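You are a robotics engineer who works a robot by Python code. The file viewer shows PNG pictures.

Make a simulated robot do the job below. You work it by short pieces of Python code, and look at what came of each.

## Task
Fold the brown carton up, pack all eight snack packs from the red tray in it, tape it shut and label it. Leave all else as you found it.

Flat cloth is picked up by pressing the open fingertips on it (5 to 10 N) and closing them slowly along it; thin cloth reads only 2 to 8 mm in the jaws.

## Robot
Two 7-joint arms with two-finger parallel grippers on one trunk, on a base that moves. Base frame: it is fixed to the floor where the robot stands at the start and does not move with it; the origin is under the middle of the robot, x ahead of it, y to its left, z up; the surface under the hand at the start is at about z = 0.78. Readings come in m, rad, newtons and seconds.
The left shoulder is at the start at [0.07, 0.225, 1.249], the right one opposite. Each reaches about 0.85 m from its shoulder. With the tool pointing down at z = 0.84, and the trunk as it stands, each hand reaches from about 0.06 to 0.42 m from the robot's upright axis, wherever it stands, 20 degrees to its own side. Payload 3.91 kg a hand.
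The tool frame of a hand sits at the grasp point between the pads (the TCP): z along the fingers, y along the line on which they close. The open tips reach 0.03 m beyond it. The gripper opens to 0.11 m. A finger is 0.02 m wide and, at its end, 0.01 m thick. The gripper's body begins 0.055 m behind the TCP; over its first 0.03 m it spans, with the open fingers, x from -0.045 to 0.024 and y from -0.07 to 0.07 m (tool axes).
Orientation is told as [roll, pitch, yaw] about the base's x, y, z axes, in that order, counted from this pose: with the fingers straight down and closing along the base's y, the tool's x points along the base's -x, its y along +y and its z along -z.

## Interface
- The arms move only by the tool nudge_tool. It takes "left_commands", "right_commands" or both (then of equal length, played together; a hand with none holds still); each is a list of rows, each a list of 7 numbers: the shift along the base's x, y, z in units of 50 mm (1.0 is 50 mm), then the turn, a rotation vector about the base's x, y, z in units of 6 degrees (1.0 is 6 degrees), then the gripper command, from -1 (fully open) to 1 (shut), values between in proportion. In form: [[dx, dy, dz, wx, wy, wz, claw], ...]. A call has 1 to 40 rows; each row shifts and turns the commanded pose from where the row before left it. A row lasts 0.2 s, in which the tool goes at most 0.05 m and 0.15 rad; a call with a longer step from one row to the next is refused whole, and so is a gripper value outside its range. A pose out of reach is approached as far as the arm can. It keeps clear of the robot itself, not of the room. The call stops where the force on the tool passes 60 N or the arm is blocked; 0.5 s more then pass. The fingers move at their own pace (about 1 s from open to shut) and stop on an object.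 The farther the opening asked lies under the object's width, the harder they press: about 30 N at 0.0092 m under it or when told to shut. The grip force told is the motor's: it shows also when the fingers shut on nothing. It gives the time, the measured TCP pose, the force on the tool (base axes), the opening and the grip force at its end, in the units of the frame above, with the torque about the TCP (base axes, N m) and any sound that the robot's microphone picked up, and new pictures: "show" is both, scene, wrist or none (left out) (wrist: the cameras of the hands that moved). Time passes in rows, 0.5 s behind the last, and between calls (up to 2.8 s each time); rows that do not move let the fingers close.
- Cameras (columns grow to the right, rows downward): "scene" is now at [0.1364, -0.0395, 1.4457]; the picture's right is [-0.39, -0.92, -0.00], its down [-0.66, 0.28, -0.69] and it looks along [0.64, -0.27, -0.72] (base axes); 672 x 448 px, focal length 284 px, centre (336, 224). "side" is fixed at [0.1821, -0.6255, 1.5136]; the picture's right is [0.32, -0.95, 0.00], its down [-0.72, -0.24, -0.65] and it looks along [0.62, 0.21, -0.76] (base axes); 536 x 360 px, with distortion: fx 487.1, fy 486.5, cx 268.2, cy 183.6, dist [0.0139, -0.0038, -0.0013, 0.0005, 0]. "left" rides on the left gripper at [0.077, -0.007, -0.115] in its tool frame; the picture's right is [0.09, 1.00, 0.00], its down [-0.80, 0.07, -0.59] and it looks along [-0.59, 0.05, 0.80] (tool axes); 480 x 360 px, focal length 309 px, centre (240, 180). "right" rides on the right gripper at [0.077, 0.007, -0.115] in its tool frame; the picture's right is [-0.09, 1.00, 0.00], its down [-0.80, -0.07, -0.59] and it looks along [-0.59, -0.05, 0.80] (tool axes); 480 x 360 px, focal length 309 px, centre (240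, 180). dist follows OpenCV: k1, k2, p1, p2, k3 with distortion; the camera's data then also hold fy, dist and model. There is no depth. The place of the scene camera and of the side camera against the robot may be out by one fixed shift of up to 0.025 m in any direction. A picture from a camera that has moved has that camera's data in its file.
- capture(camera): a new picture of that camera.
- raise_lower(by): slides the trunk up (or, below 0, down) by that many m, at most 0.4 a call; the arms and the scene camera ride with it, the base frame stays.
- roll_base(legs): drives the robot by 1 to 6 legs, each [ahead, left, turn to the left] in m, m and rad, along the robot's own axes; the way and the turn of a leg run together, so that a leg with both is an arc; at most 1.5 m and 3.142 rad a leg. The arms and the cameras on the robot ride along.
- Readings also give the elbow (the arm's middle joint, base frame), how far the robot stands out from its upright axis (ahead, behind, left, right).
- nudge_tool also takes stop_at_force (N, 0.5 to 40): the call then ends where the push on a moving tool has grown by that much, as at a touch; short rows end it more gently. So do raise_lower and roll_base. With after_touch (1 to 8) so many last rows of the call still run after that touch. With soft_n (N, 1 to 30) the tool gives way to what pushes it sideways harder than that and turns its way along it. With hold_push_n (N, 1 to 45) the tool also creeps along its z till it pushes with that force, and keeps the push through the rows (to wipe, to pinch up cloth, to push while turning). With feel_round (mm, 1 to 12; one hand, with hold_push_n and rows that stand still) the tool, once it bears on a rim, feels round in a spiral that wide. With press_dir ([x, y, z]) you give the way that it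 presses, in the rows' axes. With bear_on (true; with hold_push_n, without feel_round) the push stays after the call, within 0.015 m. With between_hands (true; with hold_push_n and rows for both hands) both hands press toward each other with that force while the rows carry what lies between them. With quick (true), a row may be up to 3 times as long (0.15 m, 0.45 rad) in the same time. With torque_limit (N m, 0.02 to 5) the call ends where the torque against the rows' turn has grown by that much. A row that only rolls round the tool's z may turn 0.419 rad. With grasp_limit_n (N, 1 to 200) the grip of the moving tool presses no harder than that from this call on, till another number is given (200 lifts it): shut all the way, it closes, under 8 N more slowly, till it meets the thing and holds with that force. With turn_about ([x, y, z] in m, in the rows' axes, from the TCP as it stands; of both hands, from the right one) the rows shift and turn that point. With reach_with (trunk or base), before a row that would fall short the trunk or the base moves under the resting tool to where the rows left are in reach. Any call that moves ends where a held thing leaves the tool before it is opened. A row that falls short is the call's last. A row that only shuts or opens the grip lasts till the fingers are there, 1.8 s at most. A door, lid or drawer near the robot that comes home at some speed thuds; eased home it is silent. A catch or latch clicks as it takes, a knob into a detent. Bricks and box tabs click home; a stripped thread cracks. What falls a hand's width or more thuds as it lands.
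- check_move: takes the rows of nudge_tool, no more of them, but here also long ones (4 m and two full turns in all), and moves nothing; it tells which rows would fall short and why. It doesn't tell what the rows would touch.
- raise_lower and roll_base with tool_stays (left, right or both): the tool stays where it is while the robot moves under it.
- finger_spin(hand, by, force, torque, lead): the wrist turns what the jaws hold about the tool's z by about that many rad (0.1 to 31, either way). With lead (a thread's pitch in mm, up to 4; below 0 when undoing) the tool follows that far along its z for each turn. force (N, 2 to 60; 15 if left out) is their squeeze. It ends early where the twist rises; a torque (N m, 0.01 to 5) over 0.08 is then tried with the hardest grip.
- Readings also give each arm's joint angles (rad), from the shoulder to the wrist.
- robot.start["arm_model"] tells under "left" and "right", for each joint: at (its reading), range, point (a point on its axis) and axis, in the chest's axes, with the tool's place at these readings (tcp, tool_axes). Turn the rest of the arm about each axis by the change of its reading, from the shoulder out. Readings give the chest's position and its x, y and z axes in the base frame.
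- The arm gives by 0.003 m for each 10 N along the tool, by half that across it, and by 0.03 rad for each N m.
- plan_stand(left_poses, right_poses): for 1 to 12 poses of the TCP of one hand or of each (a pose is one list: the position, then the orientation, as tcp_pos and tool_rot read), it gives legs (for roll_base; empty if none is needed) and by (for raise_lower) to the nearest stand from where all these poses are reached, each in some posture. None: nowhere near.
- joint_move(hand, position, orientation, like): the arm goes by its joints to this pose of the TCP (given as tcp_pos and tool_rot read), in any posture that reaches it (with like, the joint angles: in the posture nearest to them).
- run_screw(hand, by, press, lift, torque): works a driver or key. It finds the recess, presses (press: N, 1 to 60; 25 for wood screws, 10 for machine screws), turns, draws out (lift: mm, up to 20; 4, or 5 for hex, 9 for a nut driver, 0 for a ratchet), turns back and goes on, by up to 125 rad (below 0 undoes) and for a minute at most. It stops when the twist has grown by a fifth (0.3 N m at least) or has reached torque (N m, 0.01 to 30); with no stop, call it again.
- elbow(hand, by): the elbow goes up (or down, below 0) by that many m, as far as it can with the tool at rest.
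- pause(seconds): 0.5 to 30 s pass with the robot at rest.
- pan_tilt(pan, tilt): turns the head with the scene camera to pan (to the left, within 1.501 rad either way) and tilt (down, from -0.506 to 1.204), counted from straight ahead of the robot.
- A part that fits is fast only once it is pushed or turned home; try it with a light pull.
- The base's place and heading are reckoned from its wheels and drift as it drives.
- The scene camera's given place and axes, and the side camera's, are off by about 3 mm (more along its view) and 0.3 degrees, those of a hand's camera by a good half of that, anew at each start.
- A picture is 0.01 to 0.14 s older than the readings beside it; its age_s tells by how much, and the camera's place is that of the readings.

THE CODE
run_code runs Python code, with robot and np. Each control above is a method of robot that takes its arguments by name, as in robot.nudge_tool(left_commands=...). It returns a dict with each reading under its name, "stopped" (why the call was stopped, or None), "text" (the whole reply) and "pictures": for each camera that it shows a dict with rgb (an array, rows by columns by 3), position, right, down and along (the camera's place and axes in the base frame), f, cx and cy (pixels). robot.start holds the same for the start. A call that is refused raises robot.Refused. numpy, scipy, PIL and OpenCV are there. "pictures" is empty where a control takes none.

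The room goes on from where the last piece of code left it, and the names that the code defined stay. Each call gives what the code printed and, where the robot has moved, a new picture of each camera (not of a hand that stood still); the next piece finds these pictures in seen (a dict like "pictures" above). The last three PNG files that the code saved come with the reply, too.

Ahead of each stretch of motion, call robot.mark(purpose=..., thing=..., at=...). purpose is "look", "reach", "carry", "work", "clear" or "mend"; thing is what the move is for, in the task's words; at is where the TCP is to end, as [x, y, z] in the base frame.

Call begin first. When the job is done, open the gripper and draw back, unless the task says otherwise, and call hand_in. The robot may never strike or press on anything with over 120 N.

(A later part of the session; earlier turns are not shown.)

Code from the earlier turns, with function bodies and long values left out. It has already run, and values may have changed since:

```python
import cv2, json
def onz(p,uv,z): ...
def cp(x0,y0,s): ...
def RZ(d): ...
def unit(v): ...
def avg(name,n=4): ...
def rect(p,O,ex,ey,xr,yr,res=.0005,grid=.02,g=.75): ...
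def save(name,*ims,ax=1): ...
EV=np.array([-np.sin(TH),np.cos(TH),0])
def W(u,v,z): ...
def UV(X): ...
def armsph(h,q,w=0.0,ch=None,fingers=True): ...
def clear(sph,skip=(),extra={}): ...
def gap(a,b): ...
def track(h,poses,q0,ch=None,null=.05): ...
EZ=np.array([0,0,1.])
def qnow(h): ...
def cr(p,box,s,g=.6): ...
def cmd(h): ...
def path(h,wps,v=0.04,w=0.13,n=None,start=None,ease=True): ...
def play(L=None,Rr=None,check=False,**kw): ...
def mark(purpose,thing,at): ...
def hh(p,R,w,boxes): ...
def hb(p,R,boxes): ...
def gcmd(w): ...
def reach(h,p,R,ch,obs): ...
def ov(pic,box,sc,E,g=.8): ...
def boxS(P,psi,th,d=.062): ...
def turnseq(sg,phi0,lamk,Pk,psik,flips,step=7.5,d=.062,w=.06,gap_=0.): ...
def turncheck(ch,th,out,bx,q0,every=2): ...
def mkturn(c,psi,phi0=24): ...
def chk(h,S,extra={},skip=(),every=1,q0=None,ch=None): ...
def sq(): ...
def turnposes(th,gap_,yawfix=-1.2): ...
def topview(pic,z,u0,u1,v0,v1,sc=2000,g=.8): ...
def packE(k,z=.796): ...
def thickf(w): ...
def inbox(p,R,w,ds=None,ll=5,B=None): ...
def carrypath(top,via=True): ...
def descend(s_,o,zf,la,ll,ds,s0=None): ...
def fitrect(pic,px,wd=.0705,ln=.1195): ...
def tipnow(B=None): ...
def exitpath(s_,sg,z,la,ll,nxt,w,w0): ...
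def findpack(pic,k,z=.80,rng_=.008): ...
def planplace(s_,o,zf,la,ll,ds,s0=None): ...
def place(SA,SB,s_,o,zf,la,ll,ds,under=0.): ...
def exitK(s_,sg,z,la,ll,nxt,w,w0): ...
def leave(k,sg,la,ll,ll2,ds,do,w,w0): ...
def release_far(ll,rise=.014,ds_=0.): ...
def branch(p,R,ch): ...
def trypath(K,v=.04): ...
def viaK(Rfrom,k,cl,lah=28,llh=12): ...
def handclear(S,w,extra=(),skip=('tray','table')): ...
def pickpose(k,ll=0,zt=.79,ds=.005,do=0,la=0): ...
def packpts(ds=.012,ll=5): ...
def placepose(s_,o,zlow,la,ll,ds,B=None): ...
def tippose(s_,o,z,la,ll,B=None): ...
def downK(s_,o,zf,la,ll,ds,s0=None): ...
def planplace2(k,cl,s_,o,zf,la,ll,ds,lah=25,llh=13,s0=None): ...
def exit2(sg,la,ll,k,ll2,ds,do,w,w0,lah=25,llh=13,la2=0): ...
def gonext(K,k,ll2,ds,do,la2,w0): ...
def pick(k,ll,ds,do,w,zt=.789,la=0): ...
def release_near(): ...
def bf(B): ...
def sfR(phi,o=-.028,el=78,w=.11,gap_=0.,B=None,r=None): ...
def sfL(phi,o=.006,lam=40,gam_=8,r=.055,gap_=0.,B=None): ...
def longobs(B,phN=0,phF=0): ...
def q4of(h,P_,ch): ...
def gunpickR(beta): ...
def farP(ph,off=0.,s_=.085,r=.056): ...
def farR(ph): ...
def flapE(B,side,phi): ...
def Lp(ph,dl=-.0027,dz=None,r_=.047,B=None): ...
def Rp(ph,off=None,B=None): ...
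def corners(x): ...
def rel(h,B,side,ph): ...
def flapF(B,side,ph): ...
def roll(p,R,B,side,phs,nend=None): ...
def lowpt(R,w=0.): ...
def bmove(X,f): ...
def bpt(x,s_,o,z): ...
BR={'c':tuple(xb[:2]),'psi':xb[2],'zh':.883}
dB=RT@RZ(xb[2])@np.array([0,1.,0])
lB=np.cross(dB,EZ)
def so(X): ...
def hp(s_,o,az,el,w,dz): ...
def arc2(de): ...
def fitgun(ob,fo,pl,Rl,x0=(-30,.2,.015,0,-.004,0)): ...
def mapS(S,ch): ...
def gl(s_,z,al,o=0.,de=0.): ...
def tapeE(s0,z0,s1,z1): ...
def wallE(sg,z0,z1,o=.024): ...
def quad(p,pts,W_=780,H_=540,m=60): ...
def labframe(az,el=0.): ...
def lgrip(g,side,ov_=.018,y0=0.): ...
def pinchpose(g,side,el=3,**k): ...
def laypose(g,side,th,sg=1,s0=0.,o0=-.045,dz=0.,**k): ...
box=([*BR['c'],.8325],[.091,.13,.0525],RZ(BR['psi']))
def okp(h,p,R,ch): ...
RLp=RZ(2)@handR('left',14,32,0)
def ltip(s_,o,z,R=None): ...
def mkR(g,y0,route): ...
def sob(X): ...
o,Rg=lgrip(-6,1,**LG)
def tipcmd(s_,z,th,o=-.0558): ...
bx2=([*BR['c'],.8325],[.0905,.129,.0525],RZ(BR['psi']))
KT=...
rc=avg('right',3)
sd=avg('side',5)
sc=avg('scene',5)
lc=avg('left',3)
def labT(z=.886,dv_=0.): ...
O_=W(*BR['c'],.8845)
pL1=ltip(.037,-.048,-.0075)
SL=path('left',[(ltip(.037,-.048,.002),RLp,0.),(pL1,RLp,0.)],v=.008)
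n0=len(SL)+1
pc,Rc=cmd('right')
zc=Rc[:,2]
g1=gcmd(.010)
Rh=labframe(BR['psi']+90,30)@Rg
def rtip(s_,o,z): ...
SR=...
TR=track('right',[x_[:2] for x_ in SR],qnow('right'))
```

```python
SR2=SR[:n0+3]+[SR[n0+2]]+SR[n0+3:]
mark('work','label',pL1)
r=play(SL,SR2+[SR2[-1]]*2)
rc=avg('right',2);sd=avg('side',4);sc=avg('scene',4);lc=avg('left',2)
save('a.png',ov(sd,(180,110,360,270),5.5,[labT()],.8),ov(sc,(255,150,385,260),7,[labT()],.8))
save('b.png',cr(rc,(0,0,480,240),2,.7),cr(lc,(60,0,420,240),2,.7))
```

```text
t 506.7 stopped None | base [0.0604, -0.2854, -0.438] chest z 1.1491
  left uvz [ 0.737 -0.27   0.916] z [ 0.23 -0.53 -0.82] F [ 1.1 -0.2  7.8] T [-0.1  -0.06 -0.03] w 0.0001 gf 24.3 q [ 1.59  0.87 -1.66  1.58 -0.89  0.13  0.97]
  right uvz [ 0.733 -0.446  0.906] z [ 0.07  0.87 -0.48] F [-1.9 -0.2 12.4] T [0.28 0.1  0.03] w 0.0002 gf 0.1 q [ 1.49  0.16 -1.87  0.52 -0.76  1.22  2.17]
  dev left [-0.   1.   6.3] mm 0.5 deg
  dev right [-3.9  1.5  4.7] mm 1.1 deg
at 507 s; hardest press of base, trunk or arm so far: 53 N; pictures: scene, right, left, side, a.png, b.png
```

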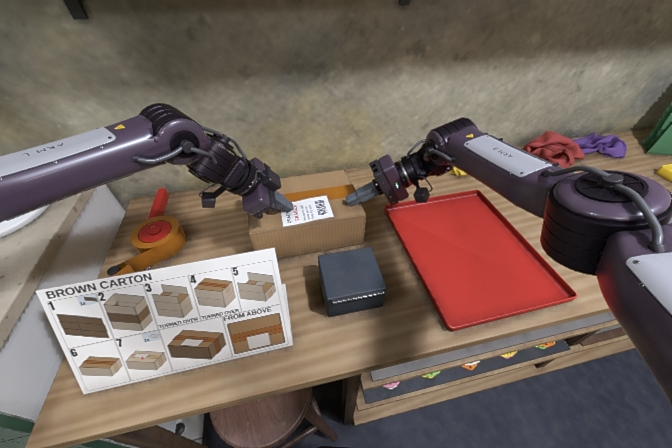

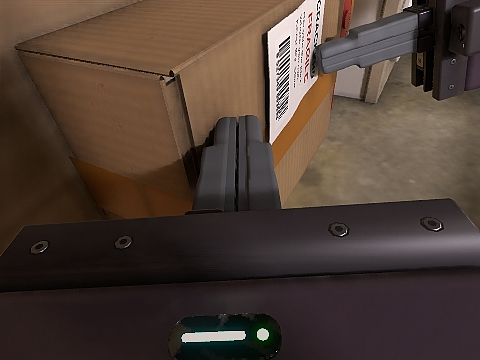

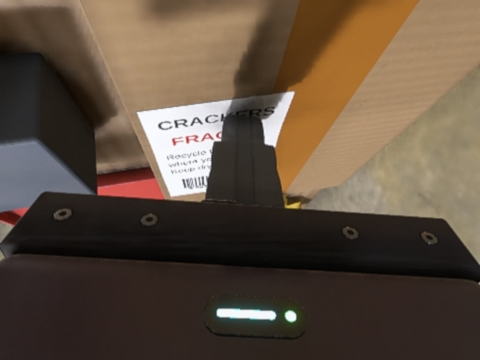

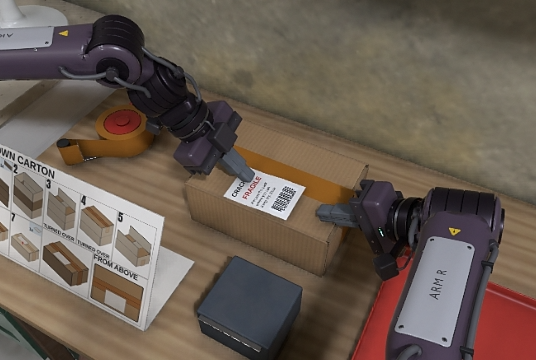

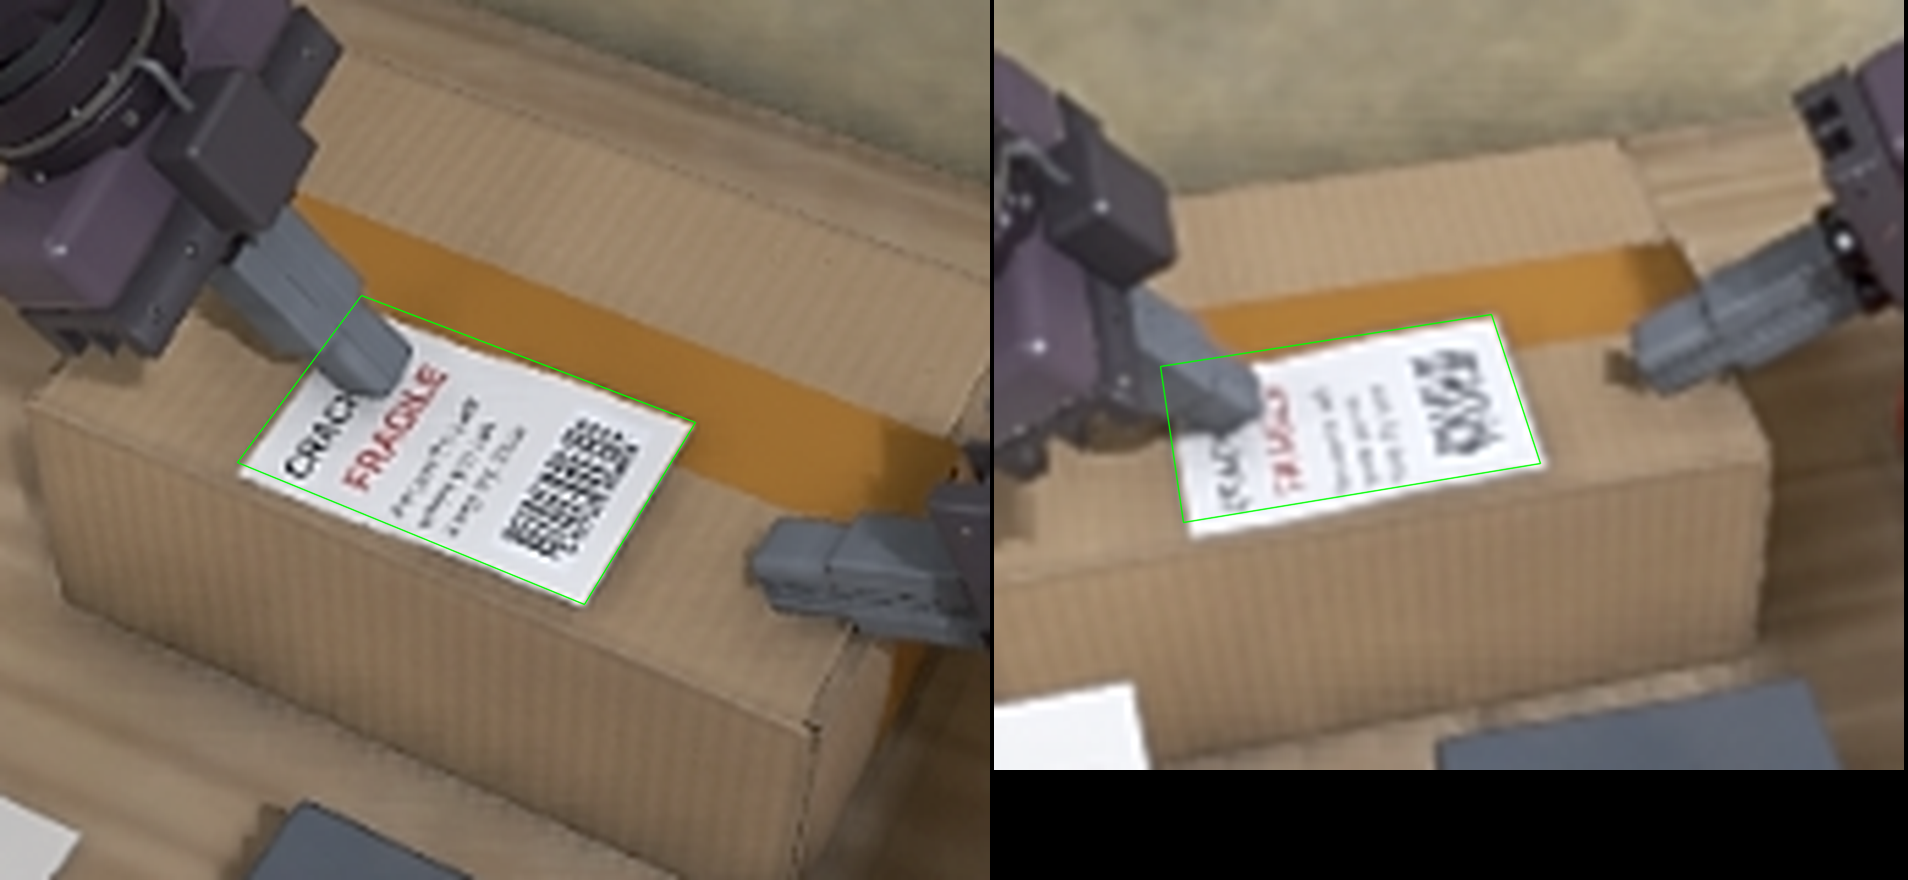

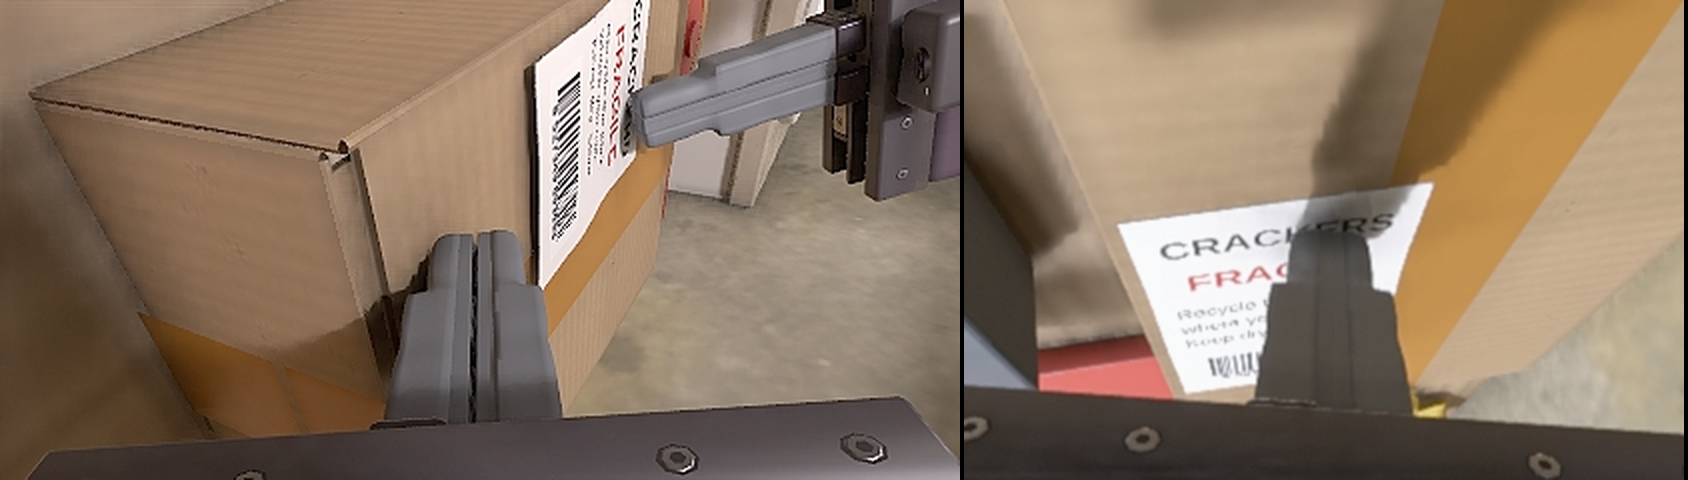

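```python
S=path('left',[(ltip(.016,-.048,-.0075),RLp,0.)],v=.007)
mark('work','label',ltip(-.046,-.048,0))
r=play(L=S+[S[-1]]*2)
rc=avg('right',2);sd=avg('side',4);lc=avg('left',2)
save('a.png',ov(sd,(180,110,360,270),5.5,[labT()],.8),cr(rc,(200,0,400,200),4,.7))
```

```text
t 508.0 stopped None | base [0.0604, -0.2853, -0.438] chest z 1.1485
  left uvz [ 0.737 -0.285  0.915] z [ 0.23 -0.52 -0.83] F [-0.5  9.5  9.9] T [ 0.2   0.01 -0.01] w 0.0001 gf 23.2 q [ 1.59  0.82 -1.66  1.55 -0.91  0.11  1.  ]
  right uvz [ 0.733 -0.446  0.906] z [ 0.07  0.87 -0.49] F [-1.3 -0.9 12.6] T [0.27 0.04 0.06] w 0.0002 gf 0.1 q [ 1.49  0.16 -1.87  0.52 -0.76  1.22  2.17]
  dev left [0.3 6.7 6. ] mm 0.7 deg
at 508 s; hardest press of base, trunk or arm so far: 53 N; pictures: scene, left, side, a.png
```

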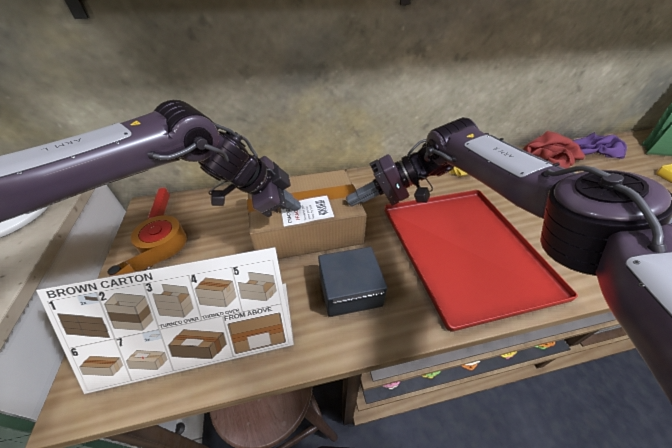

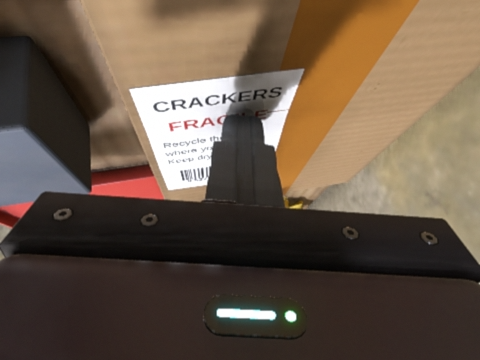

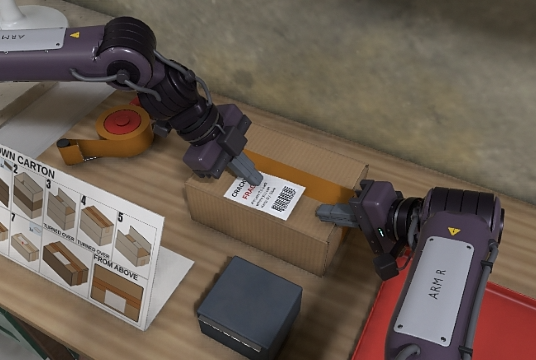

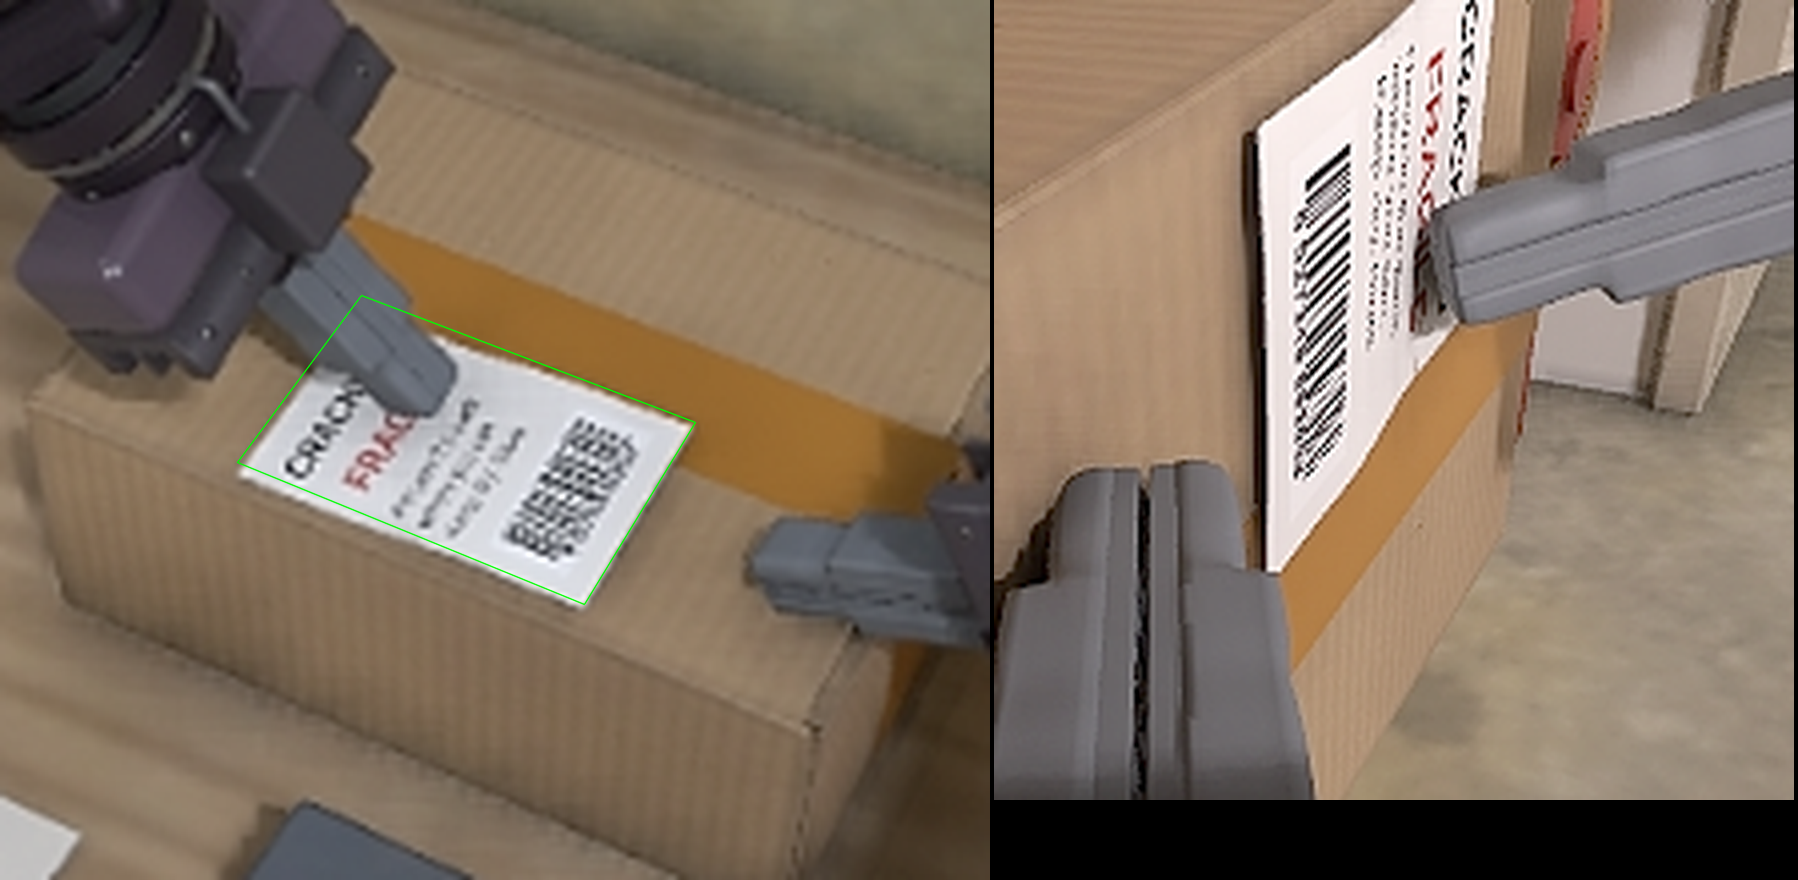

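```python
KS=[(.008,-.007),(-.002,-.007),(-.012,-.007),(-.019,-.0065),(-.018,.000),(-.022,.004),(-.030,.002),(-.032,-.004),(-.034,-.007),(-.041,-.007),(-.048,-.007),(-.051,-.007),(-.048,-.008)]
S=[(ltip(s_,-.047,z),RLp,1.) for s_,z in KS]
TL=track('left',[x_[:2] for x_ in S],qnow('left'));print(gap(armsph('left',TL[-2][0]),armsph('right',qnow('right'))))
mark('work','label',ltip(-.046,-.047,0))
r=play(L=S+[S[-1]]*2)
rc=avg('right',2);sd=avg('side',4);lc=avg('left',2)
save('a.png',ov(sd,(180,110,360,270),5.5,[labT()],.8),cr(rc,(200,0,400,200),4,.7))
save('b.png',cr(lc,(60,0,420,240),2.5,.7))
```

```text
0.03204169018426561
t 511.1 stopped None | base [0.0604, -0.2854, -0.438] chest z 1.149
  left uvz [ 0.741 -0.352  0.914] z [ 0.23 -0.52 -0.82] F [-1.2  5.7  8.4] T [ 0.1   0.04 -0.02] w 0.0001 gf 23.3 q [ 1.59  0.63 -1.66  1.44 -0.89  0.08  1.06]
  right uvz [ 0.735 -0.448  0.907] z [ 0.07  0.87 -0.49] F [-1.4 -4.7 13.4] T [0.18 0.04 0.  ] w 0.0002 gf 0.1 q [ 1.49  0.17 -1.87  0.52 -0.76  1.22  2.17]
  dev left [0.8 3.3 5.3] mm 0.3 deg
at 511 s; hardest press of base, trunk or arm so far: 53 N; pictures: scene, right, left, side, a.png, b.png
```

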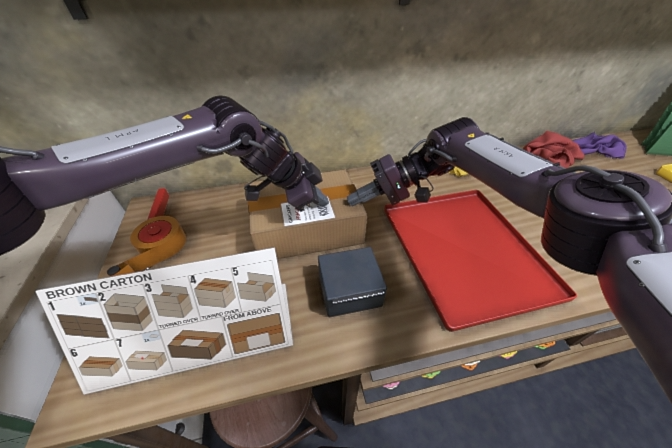

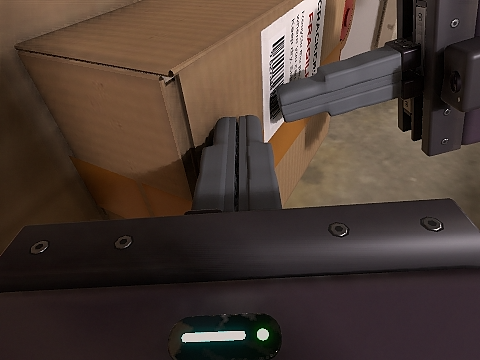

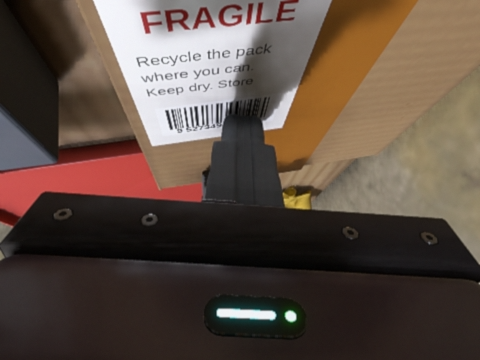

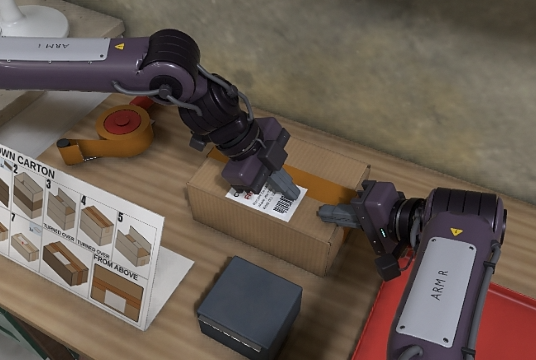

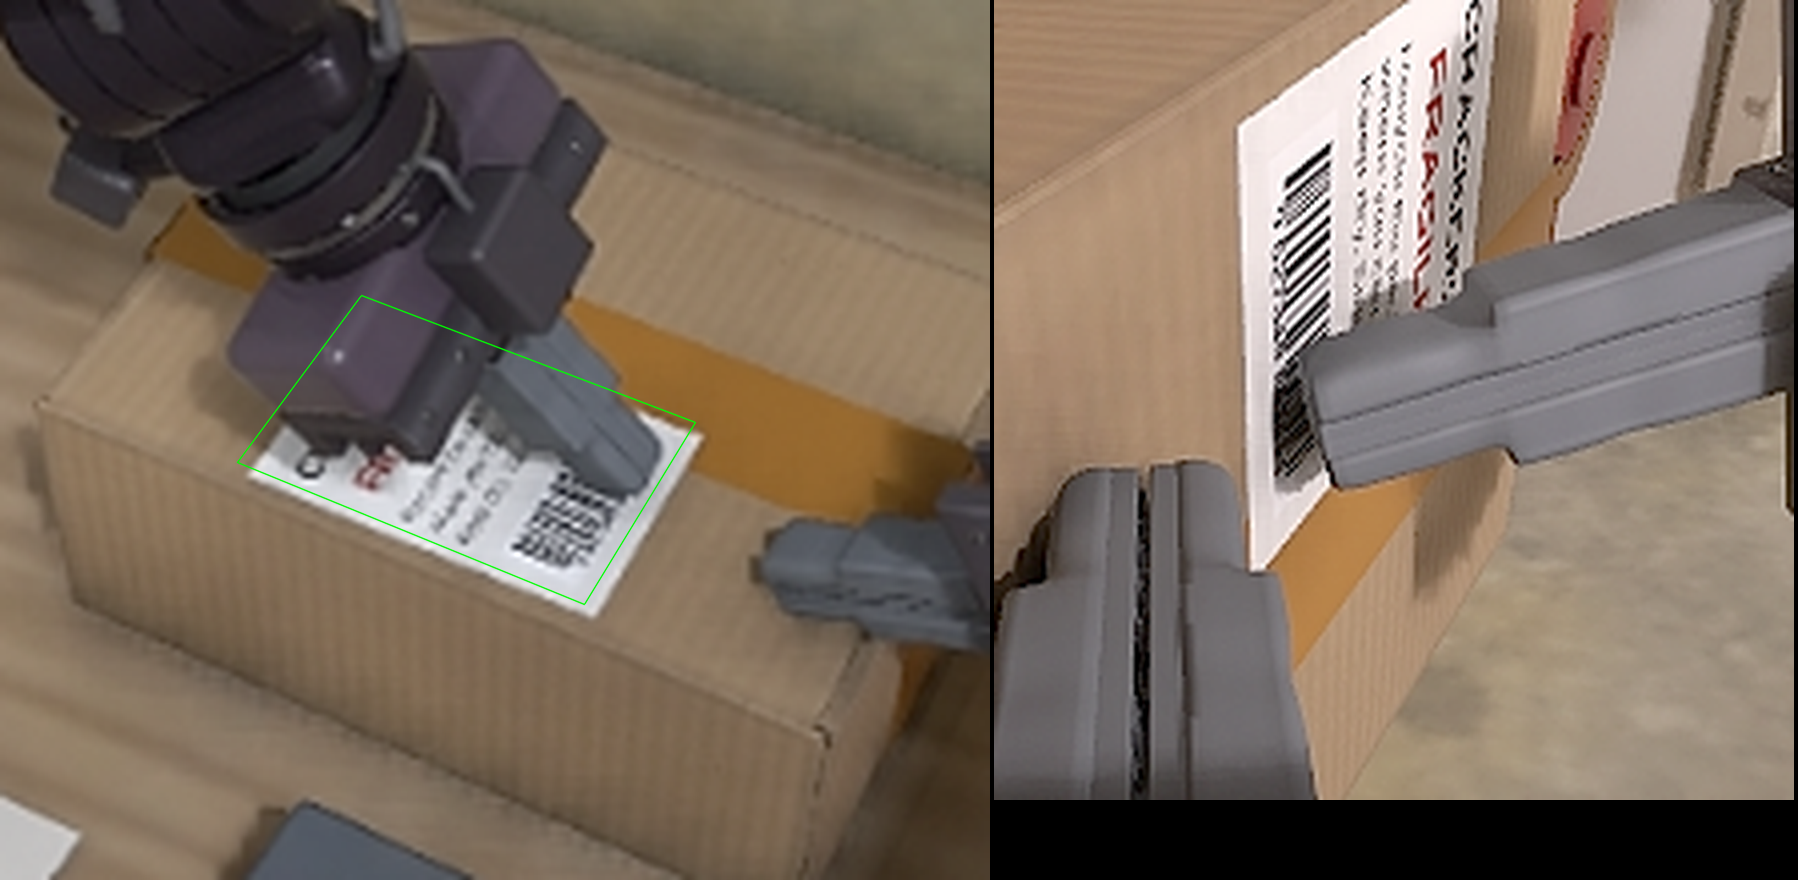

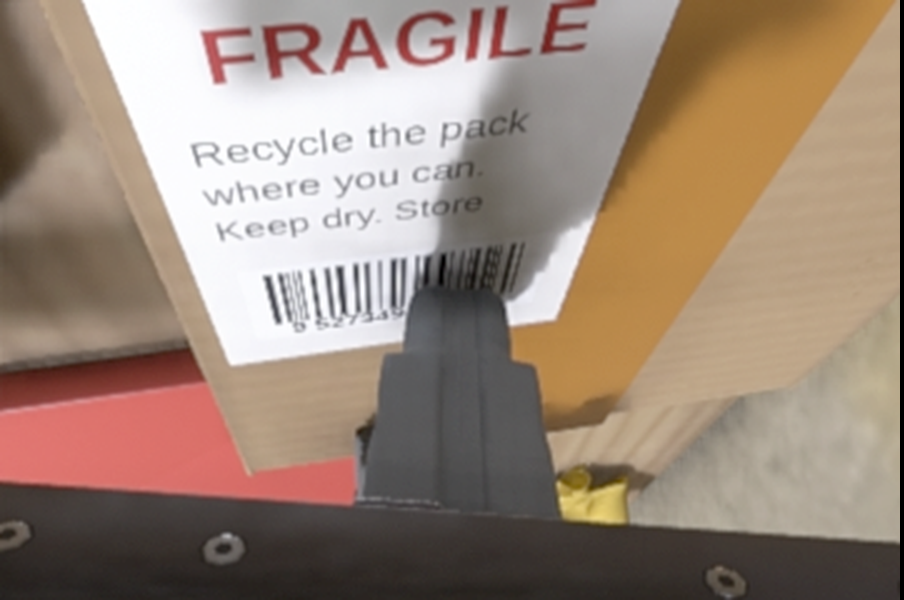

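```python
pl,Rl=cmd('left');pr,Rr_=cmd('right')
KL=[(pl+W(0,.008,.035),Rl,0.),(W(.715,-.20,1.02),Rl,.06),(W(.70,-.10,1.04),Rl,.09)]
KR=[(pr+W(-.003,-.004,.03),Rr_,0.),(W(.69,-.50,.99),RZ(-12)@Rr_,.06),(W(.63,-.56,1.03),RZ(-28)@Rr_,.09)]
SL=path('left',KL,v=.035);SR=path('right',KR,v=.035,n=len(SL))
print([clear(armsph('left',q,(1-x_[2])*.055),('label',),{'box':box}) for x_,(q,e) in zip(SL,track('left',[x_[:2] for x_ in SL],qnow('left')))][1::2])
print([clear(armsph('right',q,(1-x_[2])*.055),('label',),{'box':box}) for x_,(q,e) in zip(SR,track('right',[x_[:2] for x_ in SR],qnow('right')))][1::2])
t=play(SL,SR,check=True)['text']
if t.startswith('every'):
    mark('clear','brown carton',KL[-1][0])
    r=play(SL+[SL[-1]],SR)
    sd=avg('side',6);sc=avg('scene',6);lc=avg('left',3);rc=avg('right',3)
    save('a.png',cr(sd,(170,105,385,290),5,.8),cr(sc,(235,155,385,265),6,.8))
    save('b.png',cr(lc,(0,0,480,240),2,.6),cr(rc,(0,0,480,240),2,.6))
```

```text
[(0.033, 'box'), (0.061, 'box'), (0.086, 'card'), (0.082, 'card'), (0.077, 'card')]
[(0.023, 'box'), (0.043, 'box'), (0.076, 'box'), (0.118, 'box'), (0.151, 'box')]
every row is in reach
t 514.5 stopped None | base [0.0604, -0.2854, -0.438] chest z 1.1492
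  left uvz [ 0.702 -0.097  1.039] z [ 0.23 -0.52 -0.82] F [ 0.  -0.1 -0.4] T [ 0.   -0.01  0.02] w 0.09 gf 0.0 q [ 1.85  1.3  -1.55  1.72 -1.28  0.38  0.78]
  right uvz [ 0.628 -0.559  1.028] z [ 0.47  0.73 -0.5 ] F [-0.1  0.6 -0.5] T [-0.02 -0.02 -0.01] w 0.0895 gf 0.0 q [ 1.36  1.05 -1.21  1.66 -0.86  0.51  2.62]
  dev left [ 2.2  2.6 -1.1] mm 0.5 deg
  dev right [-2.4  1.  -2.1] mm 0.7 deg
at 515 s; hardest press of base, trunk or arm so far: 53 N; pictures: scene, right, left, side, a.png, b.png
```

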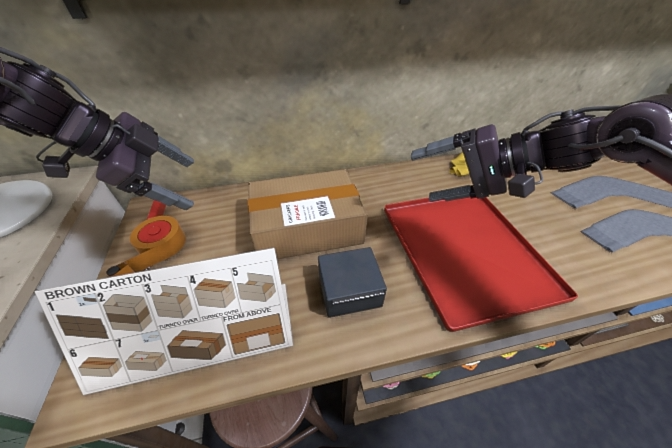

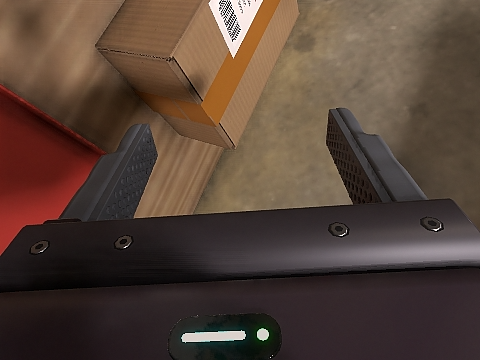

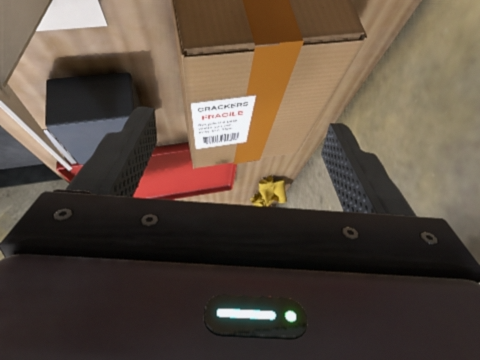

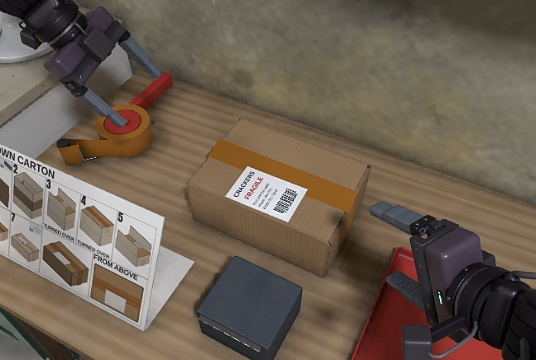

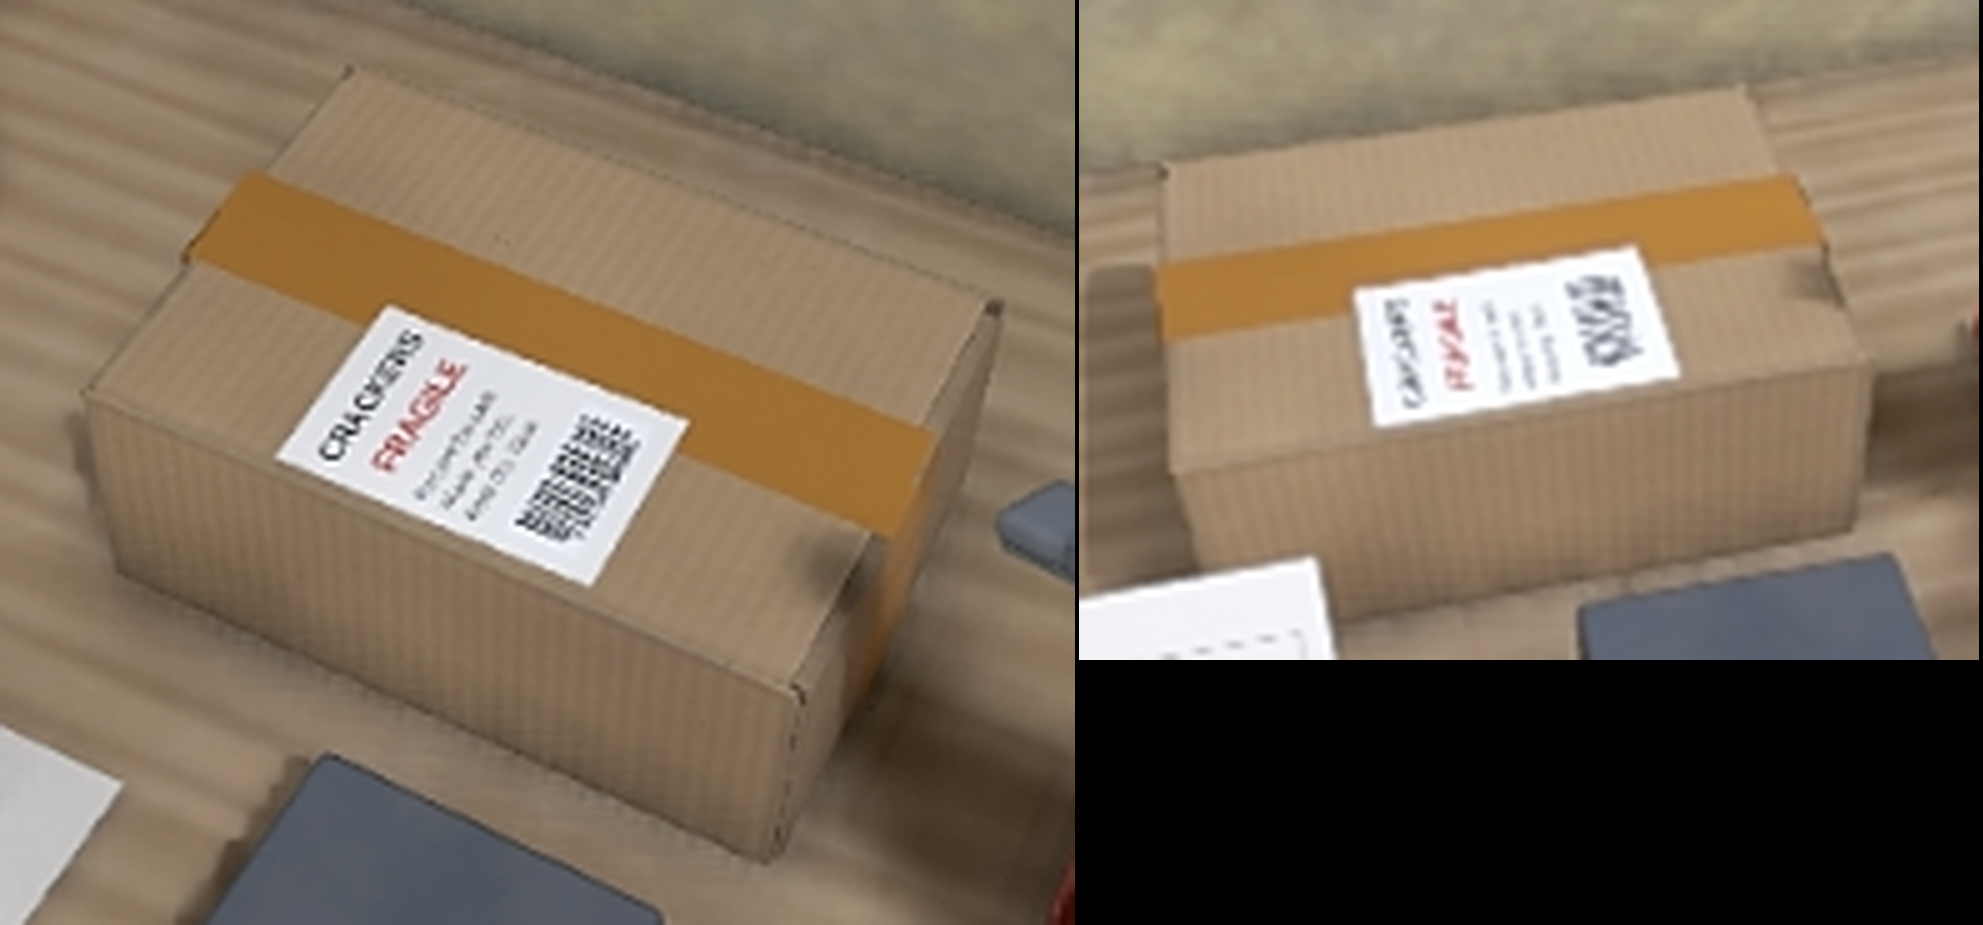

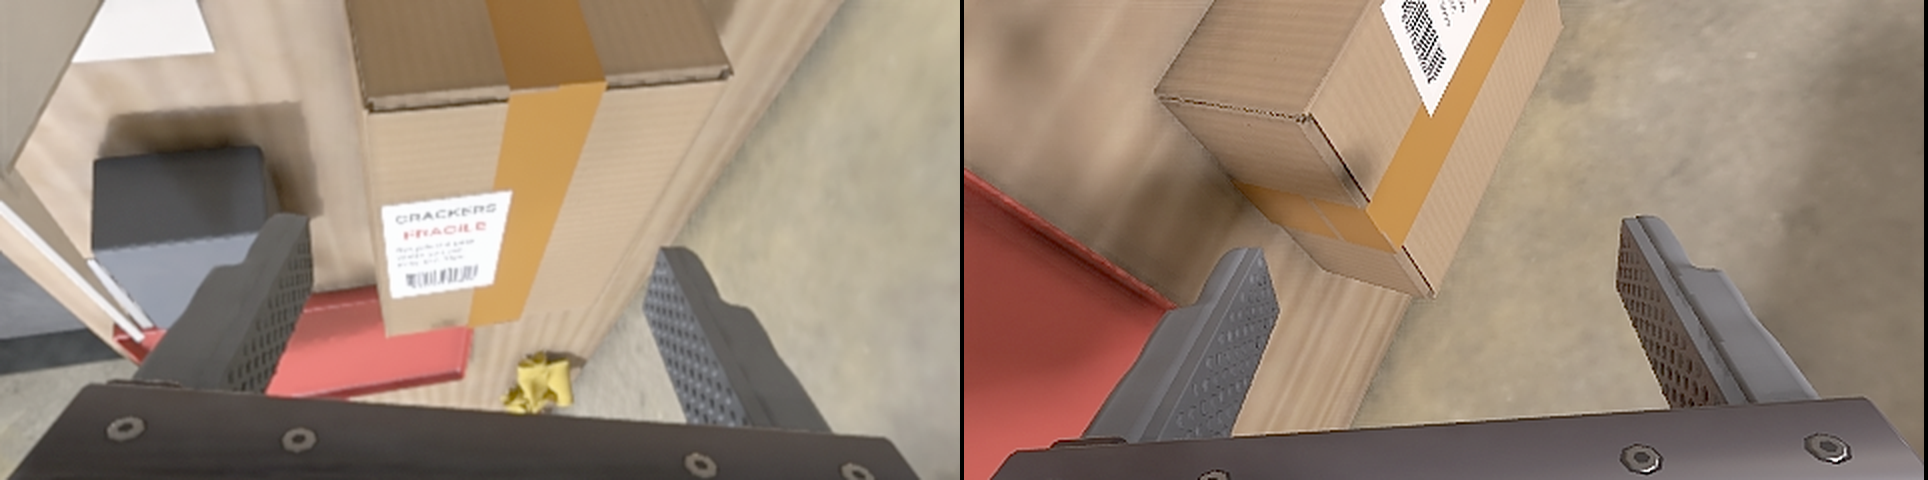

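```python
b=cp(170,105,5)
C_=[onz(sd,b(*p_),.884) for p_ in((82,391),(800,692),(1000,303),(349,67))]
cc=np.mean(C_,0);d_=unit(C_[0]+C_[3]-C_[1]-C_[2]);l_=np.cross(d_,EZ)
print('carton',UV(cc))
print('label corners s,o',[np.round([(onz(sd,b(*p_),.885)-cc)@d_,(onz(sd,b(*p_),.885)-cc)@l_],3).tolist() for p_ in((388,305),(276,457),(592,587),(690,422))])
top=cc.copy();top[2]=.885
save('a.png',rect(lc,top+.130*d_+.007*EV,l_,EZ,(-.10,.10),(-.11,.01),res=.0003,grid=.01,g=.6),rect(rc,top-.130*d_,l_,EZ,(-.10,.10),(-.11,.01),res=.0003,grid=.01,g=.6))
s0=robot.start['pictures']['side']['rgb'];s1=sd['rgb']
save('b.png',cv2.resize(s0,None,fx=1.7,fy=1.7,interpolation=cv2.INTER_CUBIC),cv2.resize((s0*.5+s1*.5).astype(np.uint8),None,fx=1.7,fy=1.7,interpolation=cv2.INTER_CUBIC))
```

```text
carton [ 0.783 -0.326  0.884]
label corners s,o [[0.057, -0.01], [0.056, -0.085], [-0.058, -0.084], [-0.057, -0.009]]
at 515 s; hardest press of base, trunk or arm so far: 53 N; pictures: a.png, b.png
```

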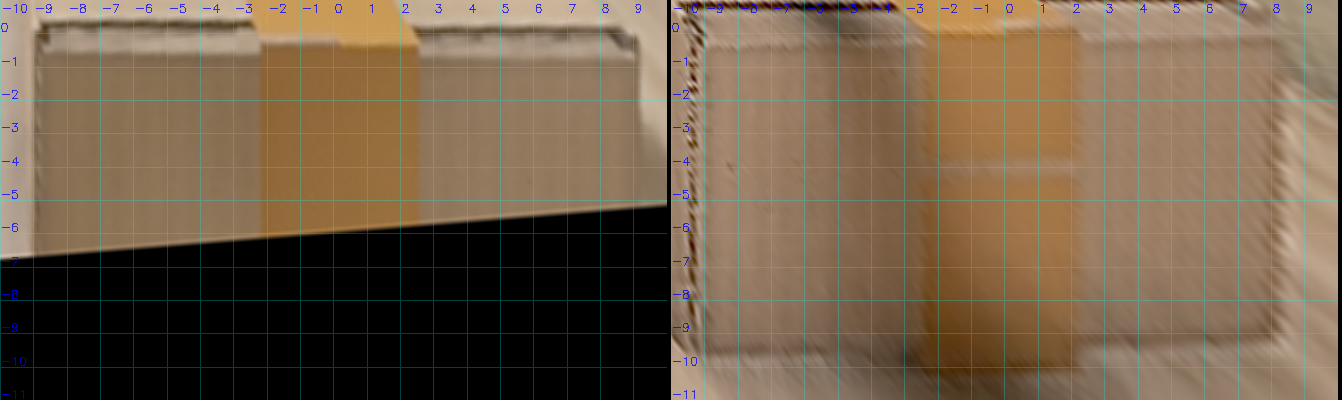

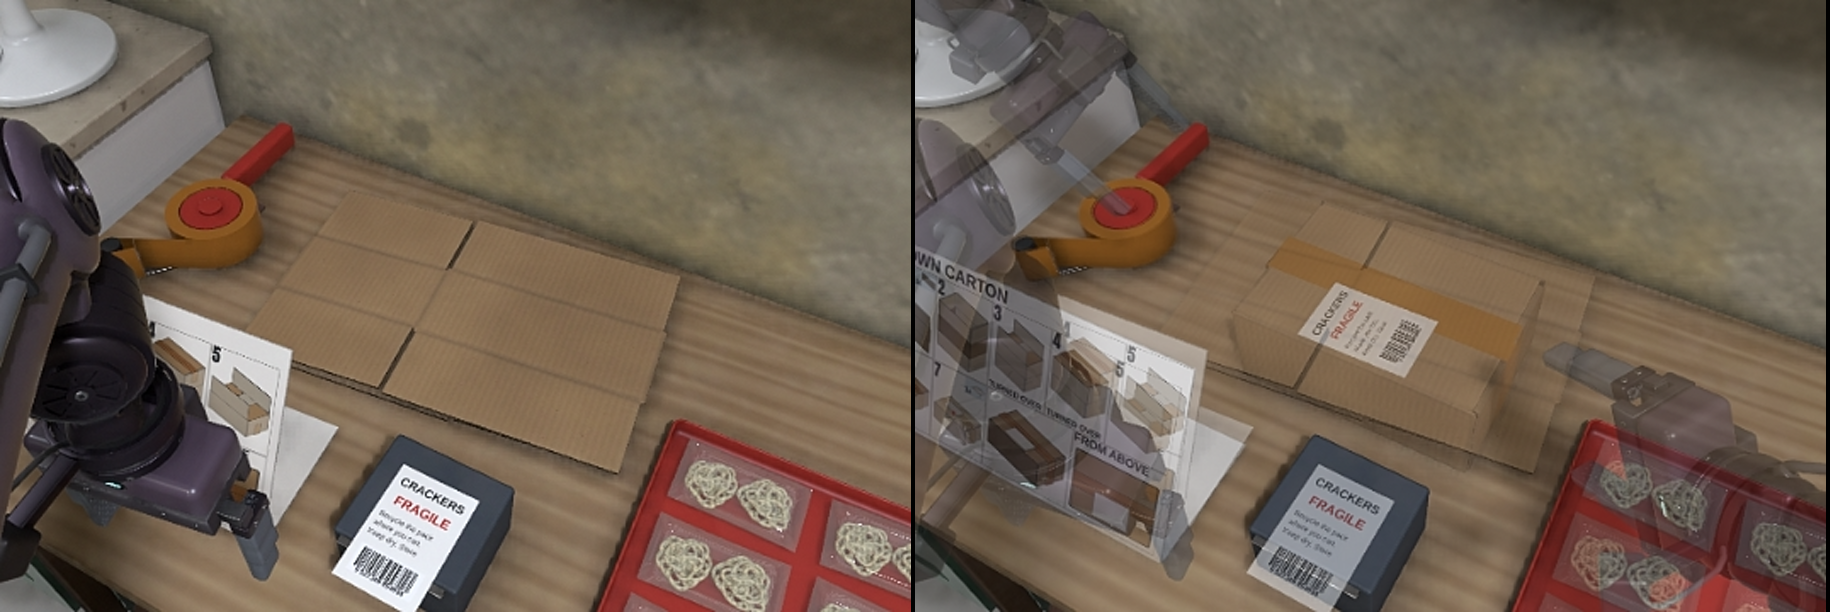

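```python
sd=avg('side',10);sc=avg('scene',10)
save('a.png',cr(sd,(0,205,160,325),9,1.))
save('b.png',cr(sc,(60,265,295,385),7,1.))
```

```text
at 515 s; hardest press of base, trunk or arm so far: 53 N; pictures: a.png, b.png
```

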